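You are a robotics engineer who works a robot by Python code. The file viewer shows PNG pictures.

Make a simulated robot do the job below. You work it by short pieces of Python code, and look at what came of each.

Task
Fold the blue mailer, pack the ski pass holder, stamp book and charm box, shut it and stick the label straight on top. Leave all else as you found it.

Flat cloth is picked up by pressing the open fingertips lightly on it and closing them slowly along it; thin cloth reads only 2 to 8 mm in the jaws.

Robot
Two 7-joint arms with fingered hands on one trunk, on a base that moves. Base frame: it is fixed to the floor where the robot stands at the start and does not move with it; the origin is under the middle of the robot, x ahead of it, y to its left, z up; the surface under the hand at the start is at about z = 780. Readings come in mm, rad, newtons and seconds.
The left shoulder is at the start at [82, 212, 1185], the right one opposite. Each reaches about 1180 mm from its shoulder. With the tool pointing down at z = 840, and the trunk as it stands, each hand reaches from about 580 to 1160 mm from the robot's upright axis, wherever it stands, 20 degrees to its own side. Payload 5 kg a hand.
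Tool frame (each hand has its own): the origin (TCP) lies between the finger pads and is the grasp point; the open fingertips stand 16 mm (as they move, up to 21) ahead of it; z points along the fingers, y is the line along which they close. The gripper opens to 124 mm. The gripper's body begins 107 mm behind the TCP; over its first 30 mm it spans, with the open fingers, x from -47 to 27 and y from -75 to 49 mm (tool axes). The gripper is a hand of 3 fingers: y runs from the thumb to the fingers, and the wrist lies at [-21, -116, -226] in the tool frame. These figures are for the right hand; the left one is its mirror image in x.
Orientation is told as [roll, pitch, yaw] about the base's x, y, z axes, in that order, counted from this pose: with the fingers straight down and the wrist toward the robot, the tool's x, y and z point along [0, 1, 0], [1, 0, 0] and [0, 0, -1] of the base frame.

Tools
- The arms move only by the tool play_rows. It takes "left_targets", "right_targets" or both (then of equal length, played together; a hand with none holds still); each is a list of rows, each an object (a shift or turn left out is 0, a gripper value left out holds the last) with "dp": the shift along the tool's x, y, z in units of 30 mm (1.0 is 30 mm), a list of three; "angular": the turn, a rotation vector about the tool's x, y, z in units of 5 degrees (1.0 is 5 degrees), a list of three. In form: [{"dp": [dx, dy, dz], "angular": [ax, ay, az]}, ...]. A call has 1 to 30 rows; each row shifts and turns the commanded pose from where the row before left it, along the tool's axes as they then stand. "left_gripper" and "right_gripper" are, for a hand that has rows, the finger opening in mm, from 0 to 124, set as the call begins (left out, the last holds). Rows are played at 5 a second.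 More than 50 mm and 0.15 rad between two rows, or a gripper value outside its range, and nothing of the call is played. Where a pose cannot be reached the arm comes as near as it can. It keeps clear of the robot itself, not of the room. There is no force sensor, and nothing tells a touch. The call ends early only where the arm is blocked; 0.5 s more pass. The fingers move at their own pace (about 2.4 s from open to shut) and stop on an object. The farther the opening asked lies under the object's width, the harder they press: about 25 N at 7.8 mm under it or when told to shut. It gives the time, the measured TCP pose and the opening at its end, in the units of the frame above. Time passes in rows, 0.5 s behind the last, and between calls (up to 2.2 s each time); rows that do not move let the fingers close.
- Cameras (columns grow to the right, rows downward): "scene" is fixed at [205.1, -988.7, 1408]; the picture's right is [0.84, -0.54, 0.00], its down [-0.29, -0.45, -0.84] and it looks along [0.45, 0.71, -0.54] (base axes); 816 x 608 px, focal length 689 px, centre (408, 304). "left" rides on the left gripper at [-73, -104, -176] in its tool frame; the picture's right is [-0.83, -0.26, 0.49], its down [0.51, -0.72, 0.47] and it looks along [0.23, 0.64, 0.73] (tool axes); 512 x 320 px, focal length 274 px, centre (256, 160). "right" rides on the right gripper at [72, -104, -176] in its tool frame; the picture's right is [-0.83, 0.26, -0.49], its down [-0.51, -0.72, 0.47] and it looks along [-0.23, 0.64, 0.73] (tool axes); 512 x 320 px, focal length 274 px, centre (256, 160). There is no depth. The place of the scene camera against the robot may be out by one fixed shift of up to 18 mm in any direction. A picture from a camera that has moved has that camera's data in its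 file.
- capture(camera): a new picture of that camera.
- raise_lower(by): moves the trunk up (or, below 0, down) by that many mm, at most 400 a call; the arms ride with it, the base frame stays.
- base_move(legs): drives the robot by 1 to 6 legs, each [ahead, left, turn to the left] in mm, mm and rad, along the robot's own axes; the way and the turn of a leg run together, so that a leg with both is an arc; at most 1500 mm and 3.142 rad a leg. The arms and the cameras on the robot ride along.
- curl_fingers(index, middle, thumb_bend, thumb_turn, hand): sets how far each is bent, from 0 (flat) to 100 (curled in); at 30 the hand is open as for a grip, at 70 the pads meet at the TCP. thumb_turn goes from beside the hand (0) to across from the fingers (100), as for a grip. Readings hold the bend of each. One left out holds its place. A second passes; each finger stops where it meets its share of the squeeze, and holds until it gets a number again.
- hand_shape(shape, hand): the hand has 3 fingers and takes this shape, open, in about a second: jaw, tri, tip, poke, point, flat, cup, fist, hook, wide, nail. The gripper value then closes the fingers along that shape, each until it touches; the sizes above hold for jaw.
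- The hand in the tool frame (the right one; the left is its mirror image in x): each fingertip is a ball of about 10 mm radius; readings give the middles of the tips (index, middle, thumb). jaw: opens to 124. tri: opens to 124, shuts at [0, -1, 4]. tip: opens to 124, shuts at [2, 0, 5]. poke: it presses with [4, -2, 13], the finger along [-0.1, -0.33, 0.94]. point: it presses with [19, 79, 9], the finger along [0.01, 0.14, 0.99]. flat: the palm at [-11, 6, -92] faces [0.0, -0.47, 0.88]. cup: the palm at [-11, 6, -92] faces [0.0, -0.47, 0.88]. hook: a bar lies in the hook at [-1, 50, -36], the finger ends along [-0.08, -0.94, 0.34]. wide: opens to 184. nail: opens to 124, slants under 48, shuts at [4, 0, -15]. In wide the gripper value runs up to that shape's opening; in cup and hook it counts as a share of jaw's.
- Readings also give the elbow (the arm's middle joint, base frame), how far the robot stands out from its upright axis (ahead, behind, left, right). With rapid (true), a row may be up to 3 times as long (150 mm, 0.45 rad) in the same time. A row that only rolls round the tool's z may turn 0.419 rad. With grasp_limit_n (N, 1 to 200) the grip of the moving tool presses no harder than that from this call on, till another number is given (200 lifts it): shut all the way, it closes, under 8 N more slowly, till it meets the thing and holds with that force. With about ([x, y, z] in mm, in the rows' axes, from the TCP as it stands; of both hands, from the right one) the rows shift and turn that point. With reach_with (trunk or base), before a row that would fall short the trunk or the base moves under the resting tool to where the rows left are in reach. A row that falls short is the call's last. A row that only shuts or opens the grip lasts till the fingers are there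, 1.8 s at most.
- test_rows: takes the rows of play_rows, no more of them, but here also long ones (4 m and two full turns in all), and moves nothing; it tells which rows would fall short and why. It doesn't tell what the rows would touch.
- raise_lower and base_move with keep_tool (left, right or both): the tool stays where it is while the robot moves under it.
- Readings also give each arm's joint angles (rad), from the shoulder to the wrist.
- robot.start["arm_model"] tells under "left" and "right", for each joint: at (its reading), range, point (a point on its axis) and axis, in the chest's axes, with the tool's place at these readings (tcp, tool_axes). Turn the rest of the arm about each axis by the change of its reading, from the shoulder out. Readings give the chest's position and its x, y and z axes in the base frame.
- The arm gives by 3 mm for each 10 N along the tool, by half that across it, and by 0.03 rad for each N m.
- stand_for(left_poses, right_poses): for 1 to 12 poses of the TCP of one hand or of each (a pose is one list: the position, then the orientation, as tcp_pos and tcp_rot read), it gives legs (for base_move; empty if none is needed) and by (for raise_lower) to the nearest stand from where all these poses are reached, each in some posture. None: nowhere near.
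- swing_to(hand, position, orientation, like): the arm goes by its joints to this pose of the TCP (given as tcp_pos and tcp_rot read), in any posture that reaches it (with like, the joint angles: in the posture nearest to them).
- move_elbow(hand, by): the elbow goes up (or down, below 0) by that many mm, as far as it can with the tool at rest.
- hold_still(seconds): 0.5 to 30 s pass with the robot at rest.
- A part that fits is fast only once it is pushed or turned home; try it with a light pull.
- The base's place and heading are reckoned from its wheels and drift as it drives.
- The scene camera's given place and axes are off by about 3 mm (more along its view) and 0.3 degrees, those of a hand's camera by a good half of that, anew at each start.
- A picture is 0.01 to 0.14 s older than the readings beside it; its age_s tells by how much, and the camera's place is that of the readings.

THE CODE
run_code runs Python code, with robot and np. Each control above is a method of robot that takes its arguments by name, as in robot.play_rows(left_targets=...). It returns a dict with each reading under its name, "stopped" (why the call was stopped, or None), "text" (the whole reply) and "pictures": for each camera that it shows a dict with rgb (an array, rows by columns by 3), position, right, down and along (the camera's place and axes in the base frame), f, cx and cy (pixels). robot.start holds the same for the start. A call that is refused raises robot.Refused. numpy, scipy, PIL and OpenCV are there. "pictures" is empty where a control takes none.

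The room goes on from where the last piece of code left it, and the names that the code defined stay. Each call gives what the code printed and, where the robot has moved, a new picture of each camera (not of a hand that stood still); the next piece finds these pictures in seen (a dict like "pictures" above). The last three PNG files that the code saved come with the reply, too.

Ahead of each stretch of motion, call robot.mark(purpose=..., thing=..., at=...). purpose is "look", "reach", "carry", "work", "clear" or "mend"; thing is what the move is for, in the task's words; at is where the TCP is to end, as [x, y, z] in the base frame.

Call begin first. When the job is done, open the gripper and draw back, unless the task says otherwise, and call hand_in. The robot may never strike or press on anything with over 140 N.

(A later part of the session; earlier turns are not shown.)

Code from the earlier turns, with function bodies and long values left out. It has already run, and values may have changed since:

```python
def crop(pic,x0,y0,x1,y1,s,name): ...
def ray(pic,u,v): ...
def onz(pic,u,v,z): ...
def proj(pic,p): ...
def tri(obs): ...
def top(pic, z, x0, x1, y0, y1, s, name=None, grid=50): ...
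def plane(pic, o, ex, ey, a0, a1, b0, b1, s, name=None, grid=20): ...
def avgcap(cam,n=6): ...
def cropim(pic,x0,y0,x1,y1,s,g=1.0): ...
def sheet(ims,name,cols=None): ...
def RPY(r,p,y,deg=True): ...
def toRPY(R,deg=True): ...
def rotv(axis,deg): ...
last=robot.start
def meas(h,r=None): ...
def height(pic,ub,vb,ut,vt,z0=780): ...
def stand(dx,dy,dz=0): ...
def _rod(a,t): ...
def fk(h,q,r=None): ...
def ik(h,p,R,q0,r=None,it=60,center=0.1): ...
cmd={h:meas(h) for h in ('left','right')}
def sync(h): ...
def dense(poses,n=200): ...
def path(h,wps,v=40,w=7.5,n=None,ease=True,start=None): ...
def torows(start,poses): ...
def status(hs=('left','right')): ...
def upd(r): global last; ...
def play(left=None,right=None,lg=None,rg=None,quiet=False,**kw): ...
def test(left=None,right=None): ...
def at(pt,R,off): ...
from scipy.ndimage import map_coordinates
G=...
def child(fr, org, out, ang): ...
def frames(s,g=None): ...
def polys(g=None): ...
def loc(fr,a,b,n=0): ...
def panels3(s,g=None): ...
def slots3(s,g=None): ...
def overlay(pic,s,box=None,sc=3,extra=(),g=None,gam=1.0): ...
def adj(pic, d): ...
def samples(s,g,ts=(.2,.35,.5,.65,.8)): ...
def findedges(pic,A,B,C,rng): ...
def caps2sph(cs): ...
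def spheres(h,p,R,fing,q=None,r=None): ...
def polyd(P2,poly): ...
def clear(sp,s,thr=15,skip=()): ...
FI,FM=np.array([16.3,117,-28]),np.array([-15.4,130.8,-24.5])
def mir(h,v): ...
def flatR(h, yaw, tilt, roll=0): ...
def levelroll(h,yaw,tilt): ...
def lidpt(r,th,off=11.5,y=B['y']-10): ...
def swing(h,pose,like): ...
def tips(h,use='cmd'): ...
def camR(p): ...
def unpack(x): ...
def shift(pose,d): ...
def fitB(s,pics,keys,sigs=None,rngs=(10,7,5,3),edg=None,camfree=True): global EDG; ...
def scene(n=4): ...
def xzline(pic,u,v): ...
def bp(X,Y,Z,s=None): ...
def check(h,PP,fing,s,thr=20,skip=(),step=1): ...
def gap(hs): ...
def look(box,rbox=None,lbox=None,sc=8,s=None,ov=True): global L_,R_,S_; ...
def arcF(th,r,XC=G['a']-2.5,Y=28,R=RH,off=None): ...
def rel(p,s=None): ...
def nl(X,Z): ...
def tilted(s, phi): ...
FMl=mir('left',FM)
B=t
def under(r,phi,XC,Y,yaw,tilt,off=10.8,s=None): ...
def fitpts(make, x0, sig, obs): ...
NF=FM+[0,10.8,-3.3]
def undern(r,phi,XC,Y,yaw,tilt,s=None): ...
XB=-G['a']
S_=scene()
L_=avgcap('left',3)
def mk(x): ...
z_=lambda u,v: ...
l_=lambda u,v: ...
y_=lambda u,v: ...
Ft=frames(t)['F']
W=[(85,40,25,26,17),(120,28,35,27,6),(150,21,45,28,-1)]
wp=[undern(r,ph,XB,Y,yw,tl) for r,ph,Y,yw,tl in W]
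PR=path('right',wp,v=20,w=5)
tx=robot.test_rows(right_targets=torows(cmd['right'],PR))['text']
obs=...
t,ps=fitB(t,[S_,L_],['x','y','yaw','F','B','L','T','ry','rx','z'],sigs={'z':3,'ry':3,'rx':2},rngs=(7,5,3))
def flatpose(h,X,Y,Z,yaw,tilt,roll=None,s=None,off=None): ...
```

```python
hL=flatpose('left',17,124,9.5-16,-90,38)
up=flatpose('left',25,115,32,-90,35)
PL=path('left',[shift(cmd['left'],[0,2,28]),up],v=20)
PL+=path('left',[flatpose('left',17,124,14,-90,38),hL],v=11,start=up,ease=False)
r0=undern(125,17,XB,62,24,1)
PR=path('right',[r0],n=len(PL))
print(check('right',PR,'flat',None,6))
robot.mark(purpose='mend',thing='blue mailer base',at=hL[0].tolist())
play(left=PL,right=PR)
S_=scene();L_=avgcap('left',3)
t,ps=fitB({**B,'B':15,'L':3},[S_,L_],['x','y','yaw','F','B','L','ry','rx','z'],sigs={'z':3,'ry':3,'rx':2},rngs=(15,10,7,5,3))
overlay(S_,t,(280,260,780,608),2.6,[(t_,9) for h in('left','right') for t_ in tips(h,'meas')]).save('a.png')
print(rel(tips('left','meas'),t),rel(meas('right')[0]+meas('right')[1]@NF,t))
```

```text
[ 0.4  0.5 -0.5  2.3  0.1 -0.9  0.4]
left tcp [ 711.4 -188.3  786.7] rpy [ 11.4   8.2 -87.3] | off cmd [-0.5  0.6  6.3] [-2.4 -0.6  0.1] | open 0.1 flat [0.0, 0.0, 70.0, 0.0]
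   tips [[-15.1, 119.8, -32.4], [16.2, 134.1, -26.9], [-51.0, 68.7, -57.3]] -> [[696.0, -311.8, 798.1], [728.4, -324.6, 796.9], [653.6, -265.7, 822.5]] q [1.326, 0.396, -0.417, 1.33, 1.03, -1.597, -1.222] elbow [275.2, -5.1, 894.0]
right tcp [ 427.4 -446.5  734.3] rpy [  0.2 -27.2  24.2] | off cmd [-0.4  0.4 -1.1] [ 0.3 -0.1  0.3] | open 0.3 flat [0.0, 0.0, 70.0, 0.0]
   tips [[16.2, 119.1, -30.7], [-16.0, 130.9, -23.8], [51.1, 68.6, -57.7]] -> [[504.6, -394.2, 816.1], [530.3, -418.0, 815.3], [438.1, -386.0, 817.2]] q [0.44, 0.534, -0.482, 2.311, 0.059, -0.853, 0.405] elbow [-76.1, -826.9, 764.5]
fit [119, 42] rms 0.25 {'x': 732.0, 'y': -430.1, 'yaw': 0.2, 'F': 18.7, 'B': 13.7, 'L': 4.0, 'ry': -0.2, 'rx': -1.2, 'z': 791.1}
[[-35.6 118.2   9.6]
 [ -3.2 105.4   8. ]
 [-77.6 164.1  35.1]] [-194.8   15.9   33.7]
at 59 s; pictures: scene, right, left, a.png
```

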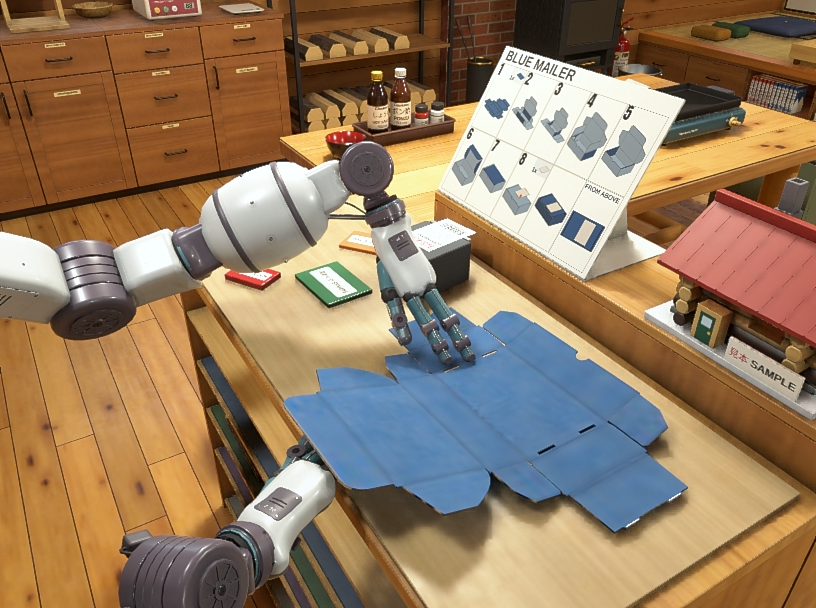

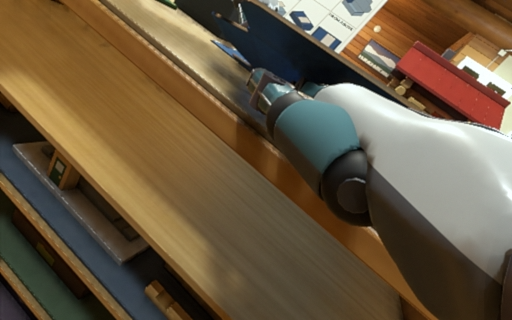

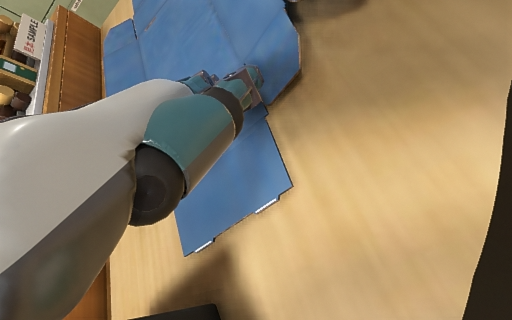

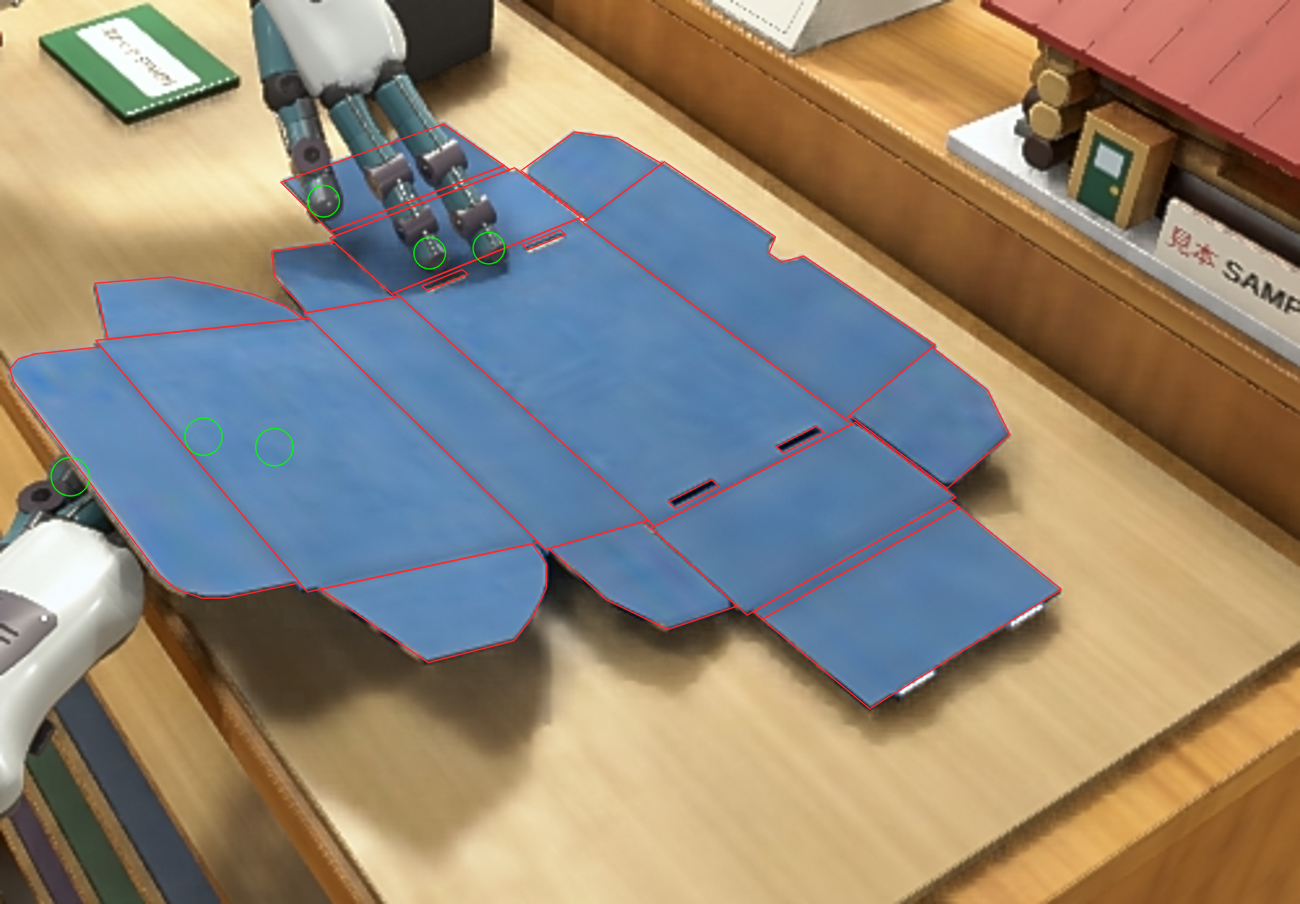

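```python
B.update(x=732.0,y=-430.3,yaw=0.2,F=20)
r0=undern(128,16,XB,62,20,1)
PR=path('right',[r0],v=16)
hL=flatpose('left',17,124,9.5-17,-88,38);up=flatpose('left',8,116,26,-85,38)
PL=[cmd['left']]*(len(PR)-1)+path('left',[shift(cmd['left'],[0,0,22]),up,flatpose('left',17,124,14,-88,38),hL],v=14)
play(left=PL,right=PR,quiet=True)
W=[(126,28,20,3),(122,45,20,8),(114,66,20,14)]
PR=path('right',[undern(r,ph,XB,62,yw,tl) for r,ph,yw,tl in W],v=16);test(right=PR)
robot.mark(purpose='work',thing='blue mailer back wall',at=PR[-1][0].tolist())
play(right=PR);status(['left'])
S_=scene();L_=avgcap('left',3)
overlay(S_,{**B,'B':60,'L':10},(280,200,740,560),2.8,[(t_,9) for h in('left','right') for t_ in tips(h,'meas')]).save('a.png');overlay(L_,{**B,'B':60,'L':10},(80,0,400,280),3.5).save('b.png')
```

```text
right 9 every row is in reach
right fingertips at the last pose, as now bent (base frame): [[586.0, -346.0, 889.0], [608.0, -372.0, 885.0], [522.0, -333.0, 904.0]]
right tcp [ 489.3 -400.1  830.2] rpy [ -0.  -14.3  20.3] | off cmd [-1.1 -1.2 -1.4] [ 0.1 -0.3  0.3] | open 0.3 flat [0.0, 0.0, 70.0, 0.0]
   tips [[17.7, 119.1, -29.6], [-15.6, 133.0, -27.1], [51.1, 68.6, -57.7]] -> [[584.5, -346.0, 888.3], [609.3, -372.4, 889.4], [520.5, -334.1, 903.1]] q [0.806, 0.284, -0.504, 2.272, 0.162, -1.473, 0.332] elbow [85.3, -717.9, 744.4]
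left tcp [ 748.8 -174.4  787.8] rpy [ 11.6   7.4 -94.2] | off cmd [ 0.7 -2.1  8.4] [-3.2 -0.4 -0. ] | open 0.2 flat [0.0, 0.0, 70.0, 0.0]
   tips [[-15.4, 119.2, -30.1], [15.6, 131.2, -24.2], [-51.0, 68.7, -57.3]] -> [[718.8, -294.1, 798.5], [749.4, -308.4, 797.4], [682.0, -243.8, 824.3]] q [1.426, 0.37, -0.435, 1.122, 1.082, -1.604, -1.433] elbow [303.9, -16.6, 925.6]
at 65 s; pictures: scene, right, left, a.png, b.png
```

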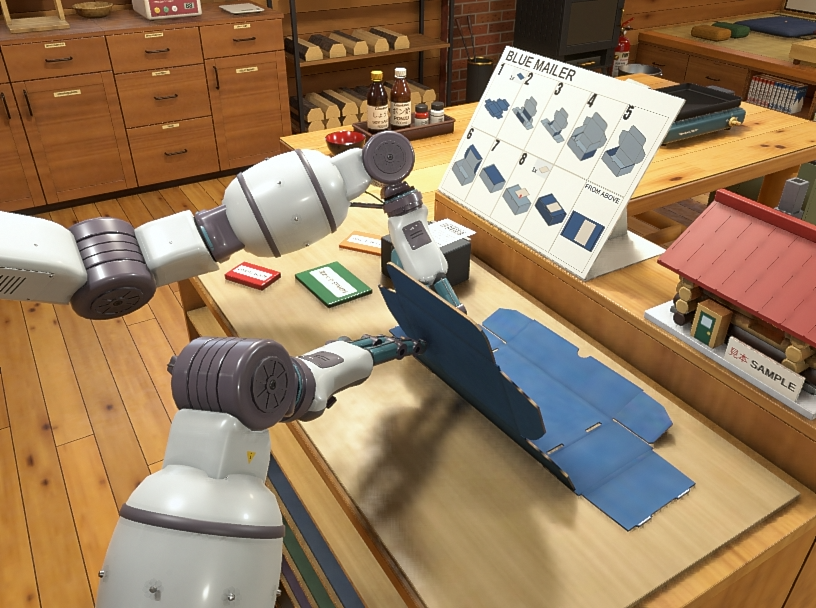

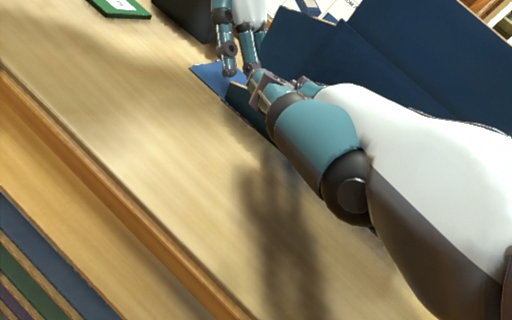

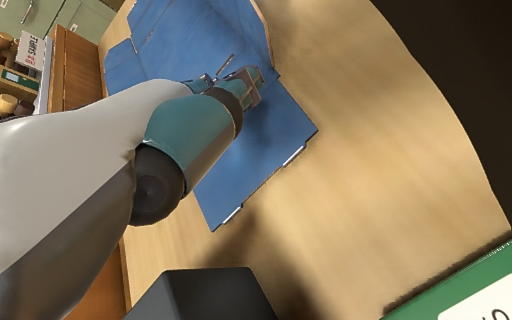

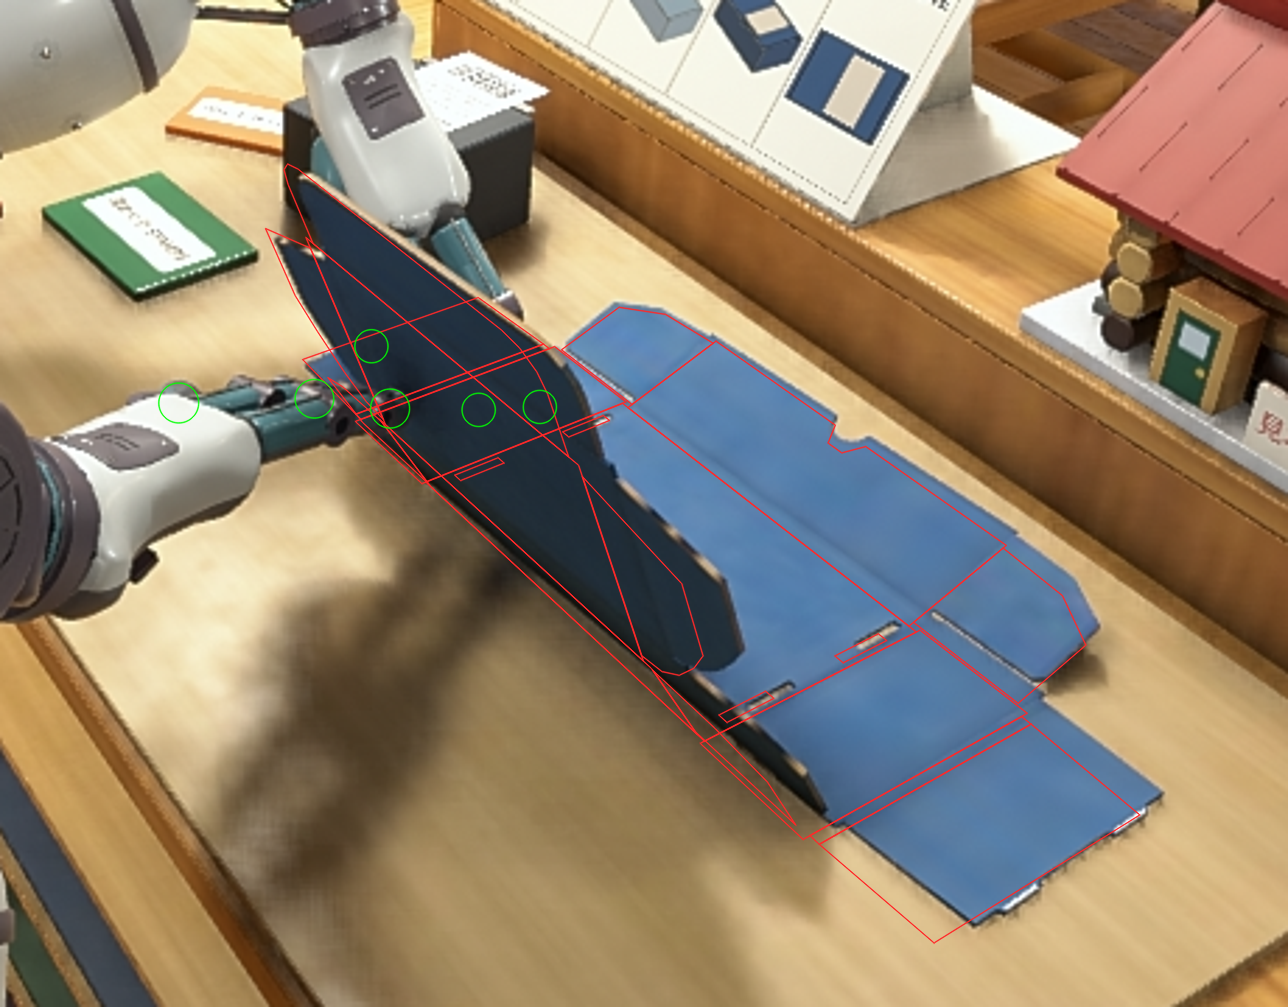

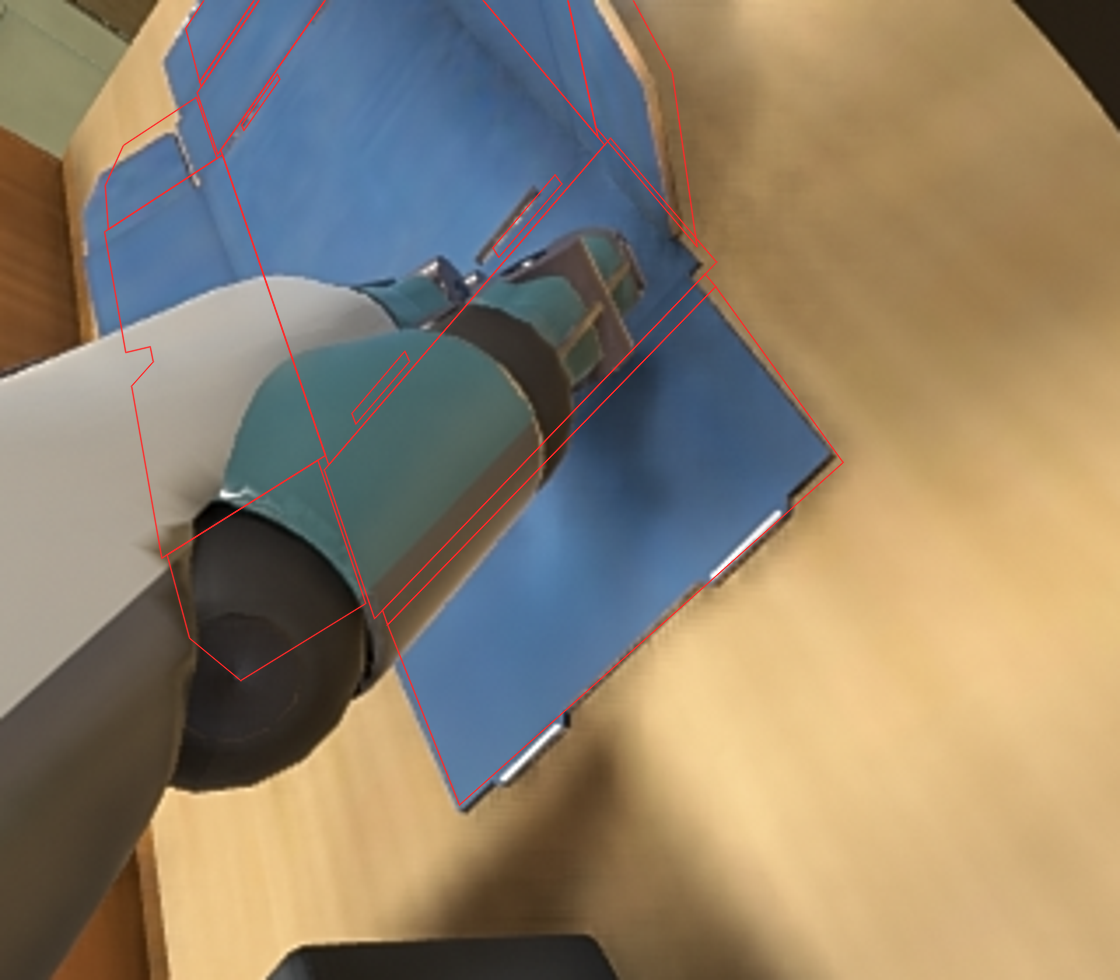

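```python
z_=lambda u,v:(280+u/2.8,200+v/2.8);l_=lambda u,v:(80+u/3.5,v/3.5)
obs=[(S_,'I-',G['hi'],G['si1'],*z_(1163,793)),(S_,'I-',G['hi'],-G['si1'],*z_(975,921)),(S_,'FE-',G['el'],G['e3'],*z_(1099,626)),(S_,'FE+',G['el'],G['e3'],*z_(614,303)),(S_,'F',G['hf'],-G['bw'],*z_(1017,533)),(S_,'W+',G['wl'],G['w2'],*z_(276,236)),(S_,'W-',G['wl'],G['w1'],*z_(745,648)),(S_,'W-',G['wl'],G['w2'],*z_(725,577)),(S_,'BE-',G['el'],G['e3'],*z_(810,770)),(S_,'L',G['ld'],-G['lw'],*z_(615,466)),(L_,'I+',G['hi'],G['si1'],*l_(463,808)),(L_,'I+',G['hi'],-G['si1'],*l_(833,452)),(L_,'O+',G['ho'],-G['so'],*l_(699,263)),(L_,'base',-G['s1'],G['sy'],*l_(535,189))]
t=fitpts(mk,[740,-432,791,0,1,2,22,60,10,0,0,0],[50,50,5,5,10,20,20,30,30,3,3,3],obs)
print(rel(tips('left','meas'),t),rel(meas('right')[0]+meas('right')[1]@NF,t));print({k:frames(t)[k][0].round(1) for k in ('F','B','L','T')})
overlay(S_,t,(280,200,740,560),2.8).save('a.png')
```

```text
x [ 742.3 -430.   789.     0.3    0.9    2.7   20.9   60.3    7.    -0.     0.     0.4] res [[0.7, -0.2], [0.3, 0.6], [0.9, 0.6], [1.3, -0.0], [0.1, -0.6], [-0.1, -1.5], [0.0, -0.1], [-0.2, 0.9], [-0.7, -0.6], [0.0, -0.3], [0.3, 1.8], [-0.0, -0.4], [0.1, -0.5], [1.5, 0.3]]
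[[-17.2 136.9   8.6]
 [ 12.7 121.2   8. ]
 [-51.9 189.   33.7]] [-124.    67.   100.9]
{'F': array([ 807.8, -426.9,  788. ]), 'B': array([ 676.8, -433.1,  790. ]), 'L': array([ 645.8, -434.8,  846.5]), 'T': array([ 597.7, -437.6,  966.7])}
at 65 s; pictures: a.png
```

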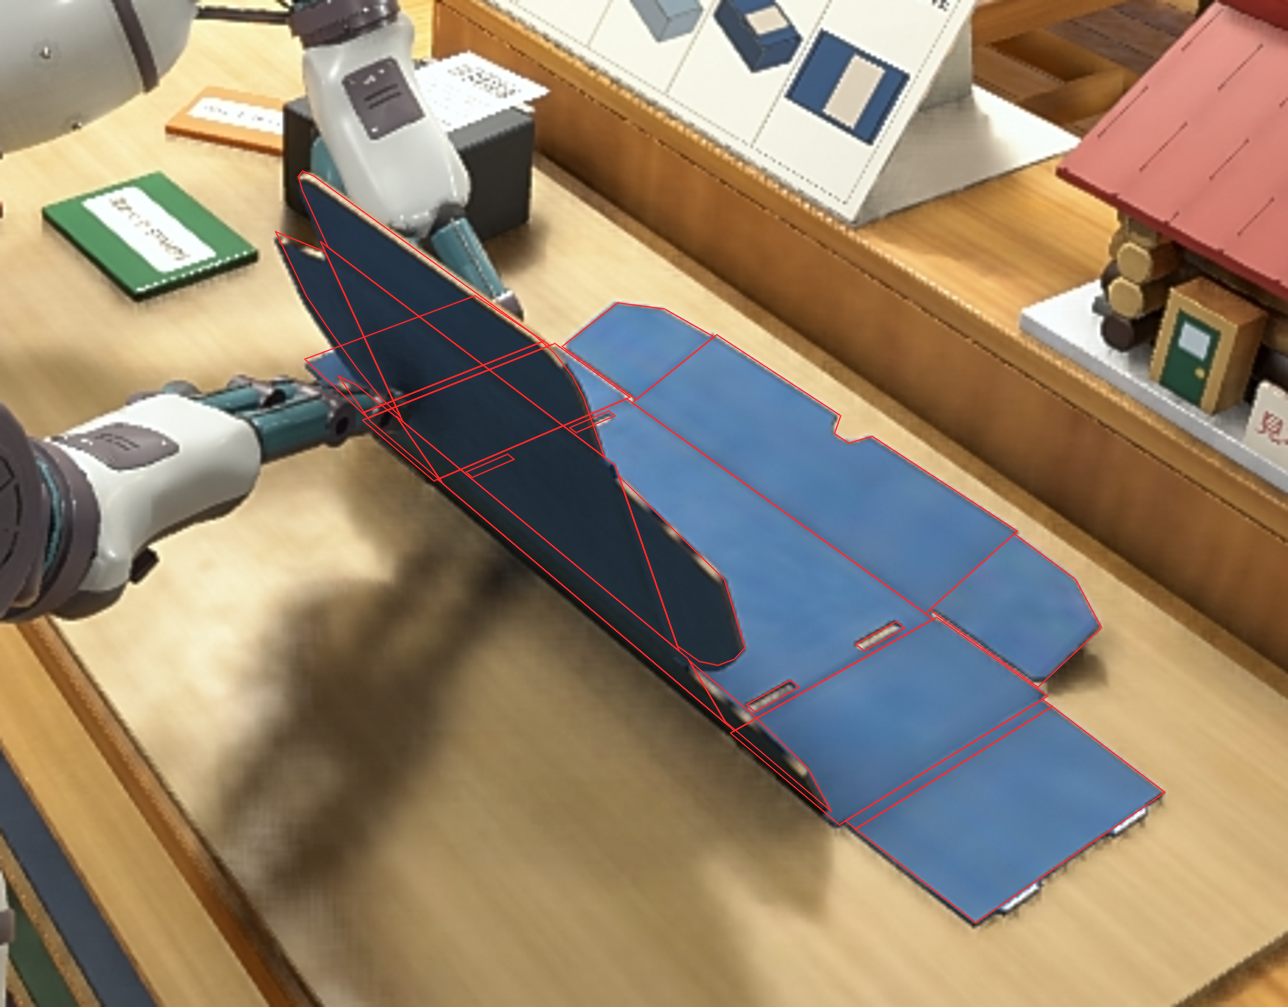

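```python
B.update(x=742.0,y=-430.0,yaw=2.7,F=21)
W=[(118,72,20,17),(118,88,20,23),(117,104,20,28),(116,120,20,32),(115,136,20,34)]
PR=path('right',[undern(r,ph,XB,68,yw,tl) for r,ph,yw,tl in W],v=18);tx=robot.test_rows(right_targets=torows(cmd['right'],PR))['text'];print(tx)
q=check('right',PR,'flat',None,15);print(q,gap((spheres('right',*PR[-1],'flat',q),spheres('left',*meas('left'),'flat',np.array(last['left_joint angles'])))))
if 'every row' in tx:
    play(right=PR);status(['left'])
    S_=scene();L_=avgcap('left',3)
    overlay(S_,{**B,'B':134,'L':7},(340,220,760,560),3,[(t_,9) for h in('left','right') for t_ in tips(h,'meas')]).save('a.png');overlay(L_,{**B,'B':134,'L':7},(40,0,400,280),3.2).save('b.png')
```

```text
every row is in reach
right fingertips at the last pose, as now bent (base frame): [[722.0, -339.0, 874.0], [746.0, -364.0, 870.0], [667.0, -323.0, 908.0]]
[ 1.2  0.1 -0.5  1.8  0.4 -1.8  0.2] (64.0, 'index', 'middle')
right tcp [ 613.7 -395.7  857. ] rpy [-0.1  5.5 20.1] | off cmd [-0.9  0.3 -0.4] [ 0.1 -0.5  0.1] | open 0.3 flat [0.0, 0.0, 70.0, 0.0]
   tips [[17.7, 119.1, -29.6], [-14.8, 133.4, -26.6], [51.1, 68.6, -57.7]] -> [[721.6, -337.3, 875.0], [745.9, -363.0, 870.7], [665.4, -322.3, 907.8]] q [1.241, 0.239, -0.569, 1.812, 0.456, -1.716, 0.349] elbow [259.6, -693.6, 846.7]
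left tcp [ 749.2 -173.9  788. ] rpy [ 11.7   7.2 -93.9] | off cmd [ 1.1 -1.6  8.6] [-3.5 -0.5  0.3] | open 119.0 flat [0.0, 0.0, 70.0, 0.0]
   tips [[-15.5, 119.1, -30.8], [15.1, 131.7, -24.3], [-51.0, 68.7, -57.3]] -> [[719.7, -293.7, 800.0], [750.0, -308.3, 798.2], [682.8, -243.5, 824.9]] q [1.424, 0.372, -0.431, 1.126, 1.082, -1.6, -1.429] elbow [307.4, -16.7, 923.6]
at 68 s; pictures: scene, right, left, a.png, b.png
```

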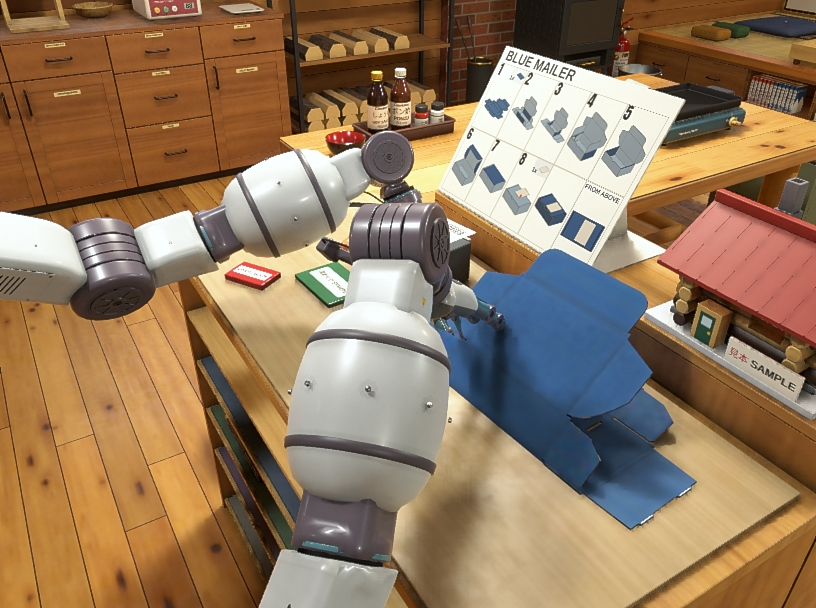

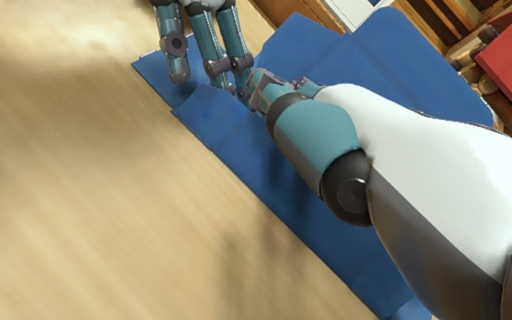

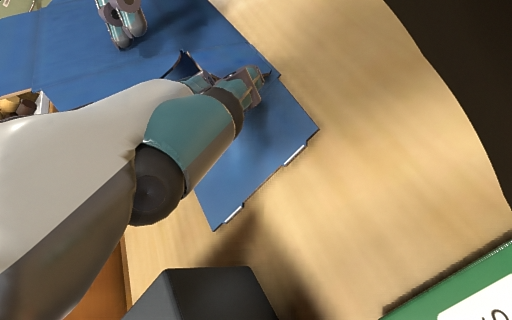

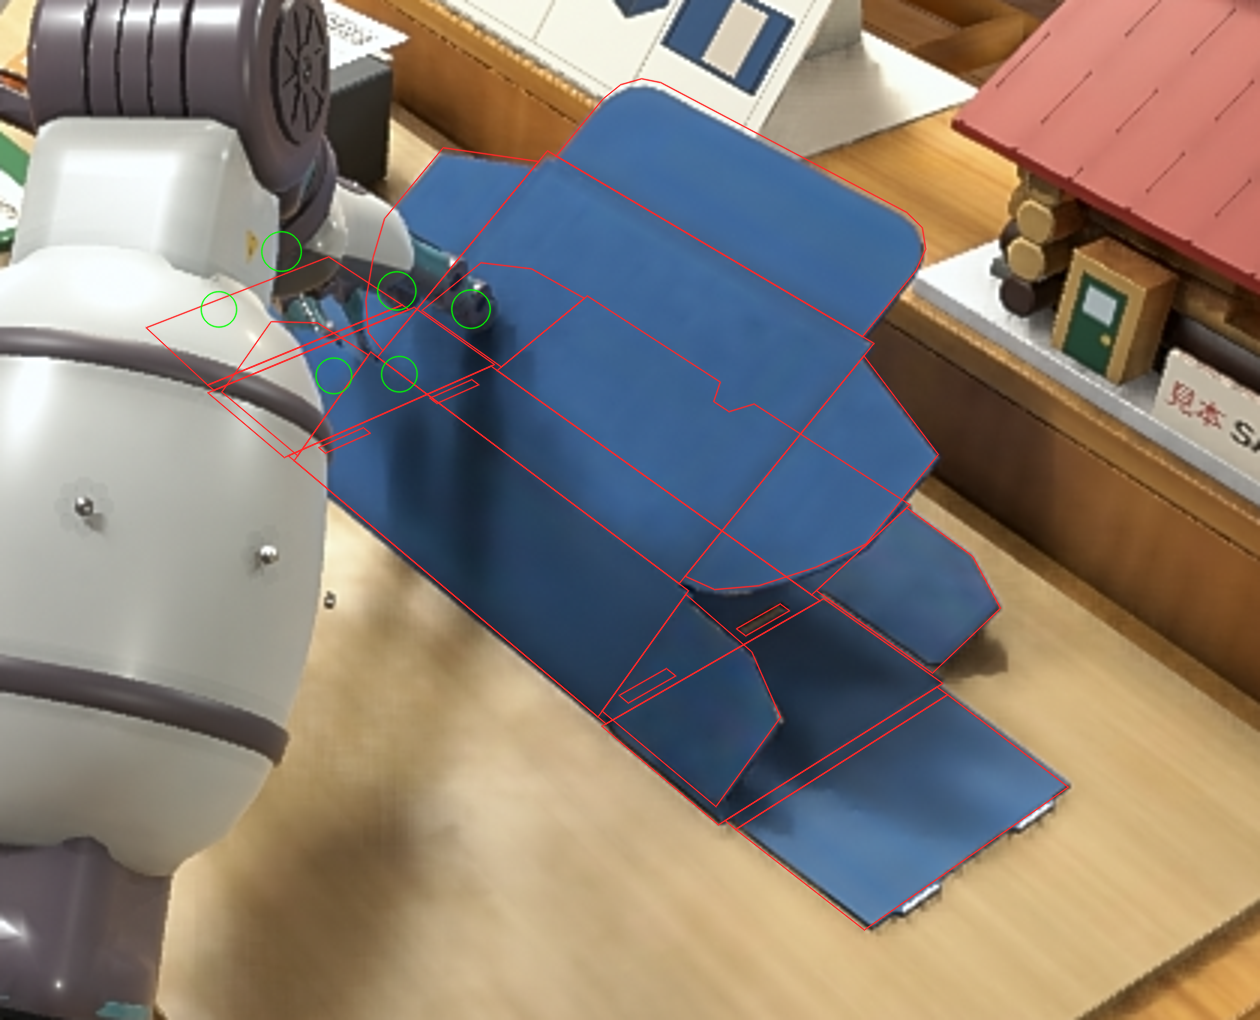

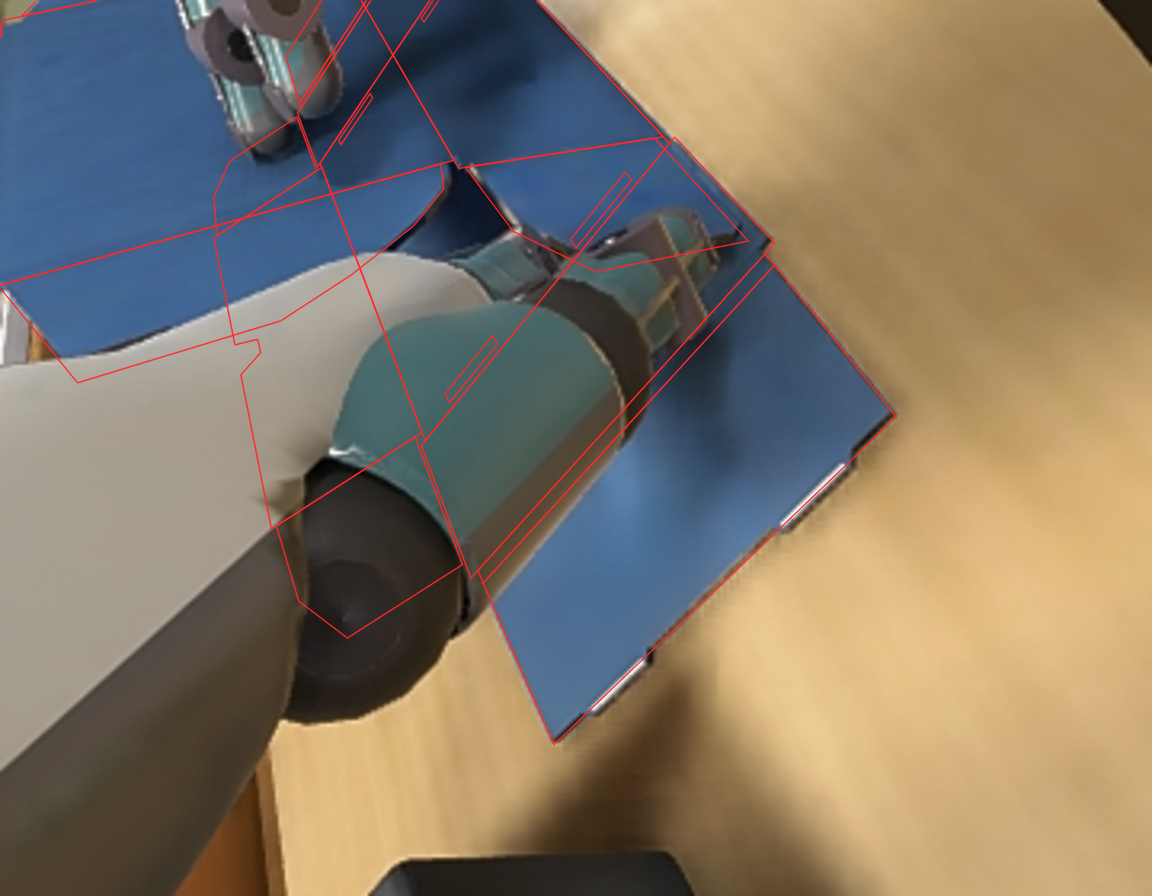

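```python
W=[(116,120,20,32),(117,100,20,27),(118,82,20,21),(118,66,22,15)]
PR=path('right',[undern(r,ph,XB,68,yw,tl) for r,ph,yw,tl in W],v=22)
robot.mark(purpose='clear',thing='blue mailer back wall',at=PR[-1][0].tolist())
play(right=PR)
S_=scene();L_=avgcap('left',3);R_=avgcap('right',3)
overlay(S_,{**B,'B':90,'L':0},(340,200,760,560),3,[(t_,9) for h in('left','right') for t_ in tips(h,'meas')]).save('a.png')
```

```text
right tcp [ 496.2 -405.   837. ] rpy [ -0.  -13.1  22.2] | off cmd [ 0.1 -2.4 -0.5] [ 0.  -0.1  0.2] | open 0.3 flat [0.0, 0.0, 70.0, 0.0]
   tips [[17.7, 119.1, -29.6], [-15.0, 131.2, -22.7], [51.1, 68.6, -57.7]] -> [[590.7, -347.4, 892.9], [615.4, -372.6, 888.9], [526.7, -337.4, 908.8]] q [0.904, 0.391, -0.576, 2.253, 0.265, -1.464, 0.426] elbow [124.0, -763.5, 773.0]
at 70 s; pictures: scene, right, a.png
```

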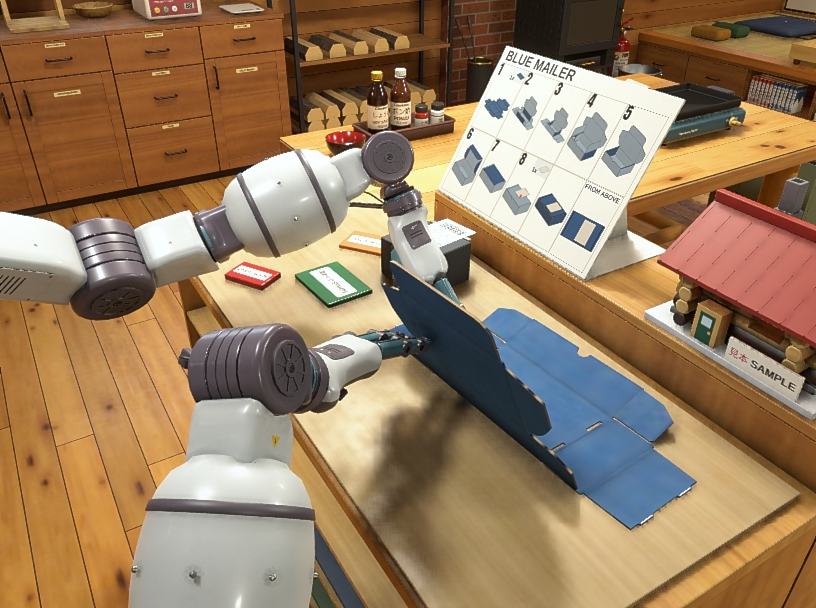

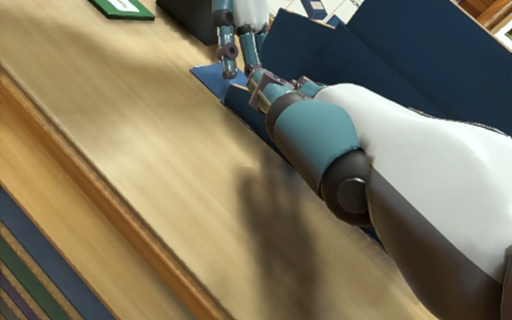

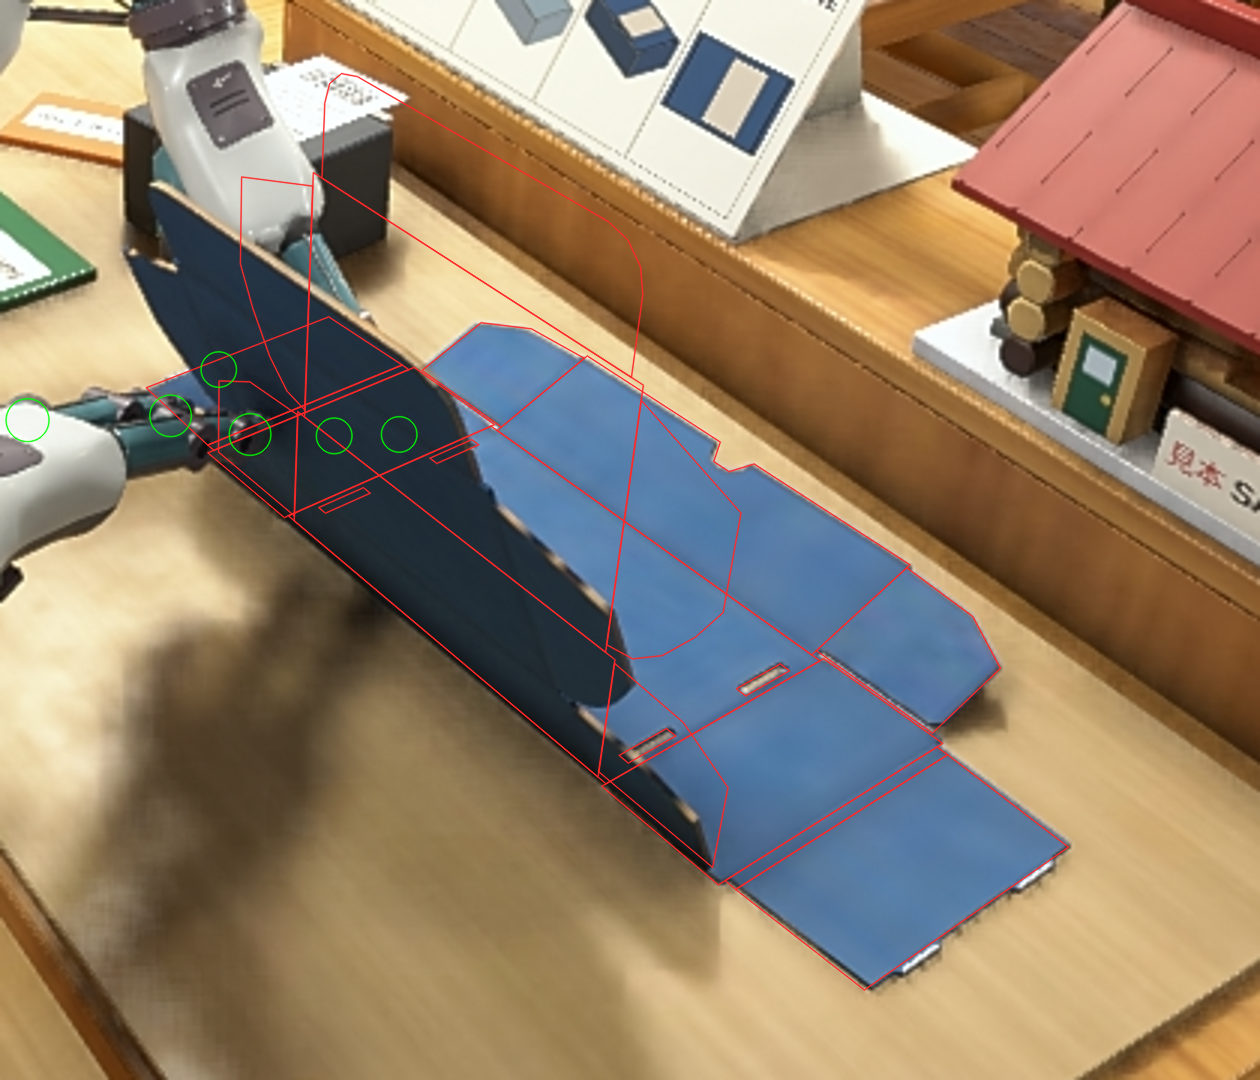

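```python
def findedges(pic,A,B_,C,rng,mode='blue'):
    rgb=pic['rgb'].astype(float);bl=(rgb[...,2]-rgb[...,0])/(rgb[...,2]+rgb[...,0]+20);H,W=bl.shape
    raw=rgb[...,2]-rgb[...,0]
    uv=proj(pic,A);t=proj(pic,A+B_*.01)-uv;n=np.c_[-t[:,1],t[:,0]];n/=np.linalg.norm(n,axis=1)[:,None]
    n*=np.sign(((uv-proj(pic,C))*n).sum(1))[:,None];out=[];d=np.arange(-rng,rng+.01,.1)
    for i in range(len(A)):
        if not(rng+2<uv[i,0]<W-rng-2 and rng+2<uv[i,1]<H-rng-2) or (A[i]-pic['position'])@pic['along']<30:continue
        q=uv[i]+np.outer(d,n[i])-.5;b=map_coordinates(bl,[q[:,1],q[:,0]],order=1)
        if b[:8].mean()<.12 or b[-8:].mean()>-.12:continue
        v=map_coordinates(raw,[q[:,1],q[:,0]],order=1);hi,lo=v[:8].mean(),v[-8:].mean()
        k=np.argmax(v<(hi+lo)/2);out.append((i,uv[i]+d[k]*n[i],n[i]))
    return out
z_=lambda u,v:(340+u/3,200+v/3)
obs=[(S_,'W+',G['wl'],G['w2'],*z_(125,249)),(S_,'W-',G['wl'],G['w1'],*z_(636,682)),(S_,'W-',G['wl'],G['w2'],*z_(612,607)),(S_,'BE-',G['el'],G['e3'],*z_(700,818)),(S_,'L',G['ld'],-G['lw'],*z_(493,489)),(S_,'BE-',G['e2l'],G['e2'],*z_(643,762)),(S_,'BE-',0,G['e1'],*z_(582,706)),(S_,'I-',G['hi'],G['si1'],*z_(1069,846)),(S_,'I-',G['hi'],-G['si1'],*z_(867,988)),(S_,'FE-',G['el'],G['e3'],*z_(1000,668)),(S_,'FE+',G['el'],G['e3'],*z_(480,323))]
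t=fitpts(mk,[742,-430,789.3,0,0,2.7,21,66,0,0,0,0],[3,3,.5,.3,.3,2,20,30,30,3,1,1],obs)
F_=frames(t)['L'];print((meas('right')[0]+meas('right')[1]@NF-F_[0])@np.array(F_[1:]).T)
overlay(S_,t,(340,200,760,560),3).save('a.png');overlay(R_,t,(150,0,512,320),3,gam=.7).save('b.png')
```

```text
x [ 741.2 -431.2  789.1   -0.    -0.1    3.1   21.9   67.7    0.4    0.     0.     0.4] res [[-0.1, -1.6], [-0.5, 0.5], [0.2, 1.0], [-0.7, -0.5], [0.4, -0.0], [0.1, -1.2], [-3.2, -2.4], [0.9, -0.0], [0.9, 0.9], [0.5, -0.1], [-0.5, 0.2]]
[53.  67.8 -4.1]
at 70 s; pictures: a.png, b.png
```

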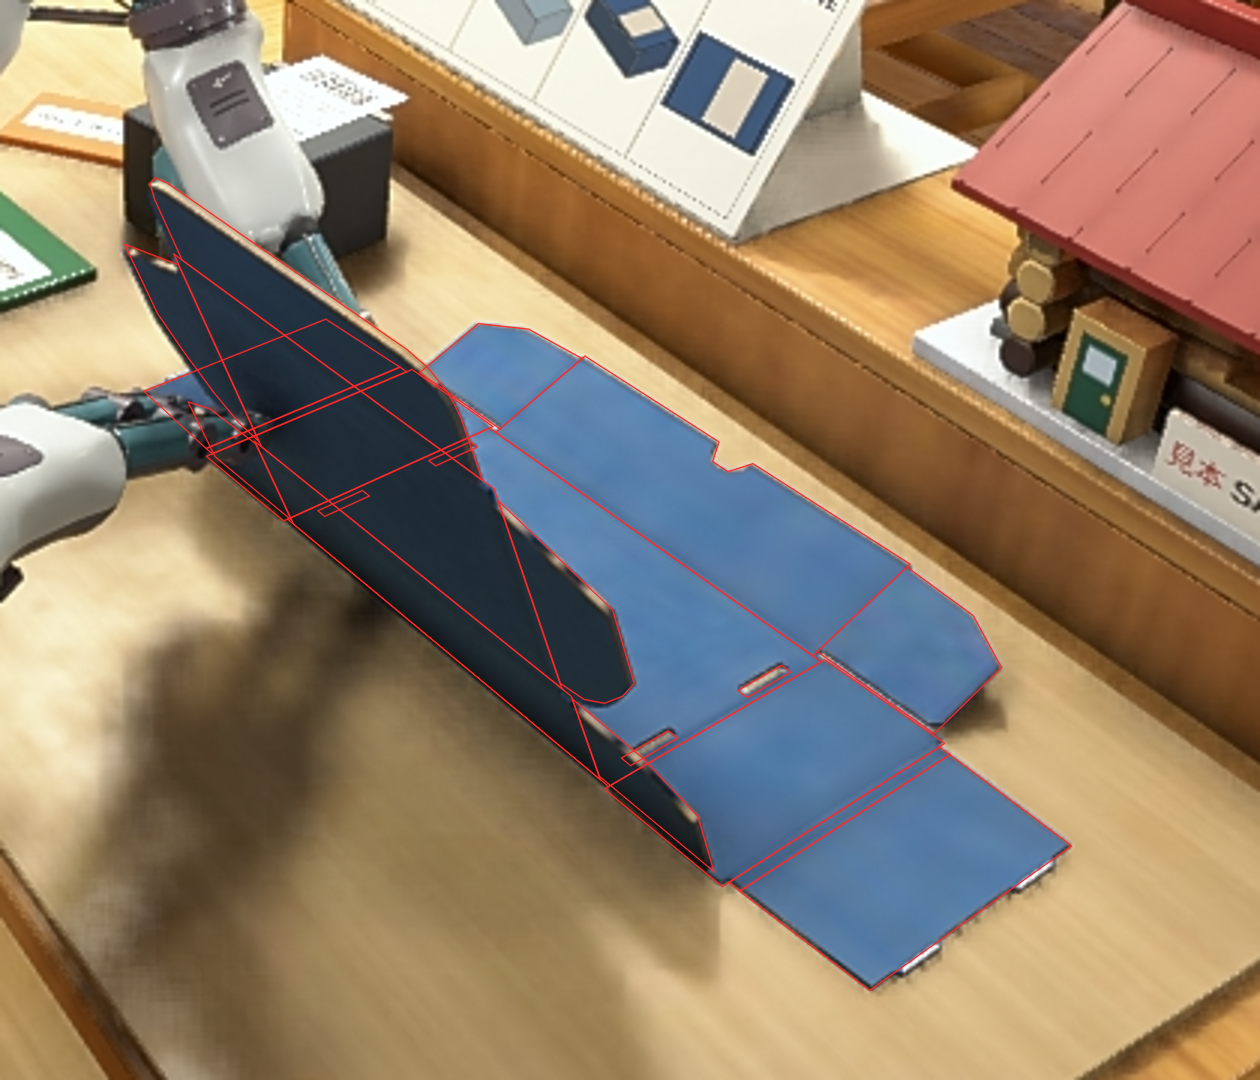

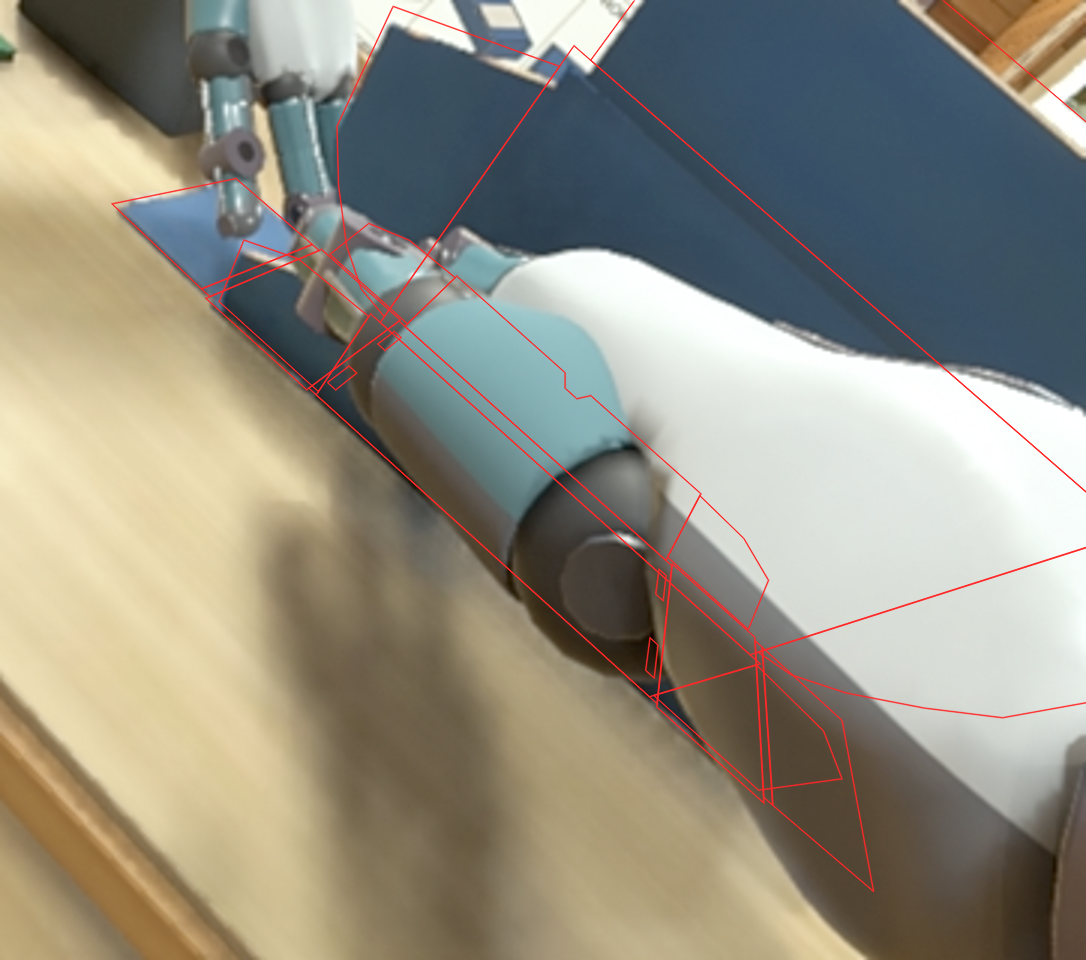

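```python
B.update(x=741.5,y=-430.6,yaw=2.9,F=22)
hL=flatpose('left',14,191,9.5-11,-88,38)
PL=path('left',[shift(cmd['left'],[0,4,28]),flatpose('left',14,175,30,-88,38),flatpose('left',14,191,14,-88,38),hL],v=22)
def ball(X,Y,Z,yaw,tilt,roll=0):return at(bp(X,Y,Z),flatR('right',yaw,tilt,roll),FM)
W=[(118,82,21,21),(117,102,20,27),(116,122,20,32),(115,138,20,34)]
wp=[undern(r,ph,XB,66,yw,tl) for r,ph,yw,tl in W]
print(rel(wp[-1][0]+wp[-1][1]@FM))
wp+=[ball(XB+116*np.cos(np.radians(a)),64,116*np.sin(np.radians(a)),20,34) for a in (31,21)]+[ball(XB+113,62,22,20,34)]
PR=path('right',wp,v=20);test(left=PL,right=PR)
q=check('right',PR,'flat',None,12);print(q,gap((spheres('right',*PR[-1],'flat',q),spheres('left',*flatpose('left',14,191,9.5,-88,38),'flat',np.array(last['left_joint angles'])))))
for th in (140,160,174):print(clear(spheres('left',*flatpose('left',14,191,9.5,-88,38),'flat'),{**B,'B':th,'L':3},15,skip=('mat','table','base','O+','R+','I+')))
print(panels3({**B,'B':174,'L':1})['T'].max(0))
```

```text
[ 8.3 62.7 75.9]
left 7 every row is in reach
left fingertips at the last pose, as now bent (base frame): [[715.0, -226.0, 789.0], [746.0, -239.0, 787.0], [676.0, -179.0, 818.0]]
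right 12 every row is in reach
right fingertips at the last pose, as now bent (base frame): [[764.0, -340.0, 818.0], [785.0, -366.0, 809.0], [708.0, -324.0, 851.0]]
[ 1.2  0.2 -0.6  1.7  0.4 -1.6  0.3] (84.7, 'index', 'middle')
{}
{}
{}
[ 928.6 -329.5  812.2]
at 70 s; pictures: scene
```

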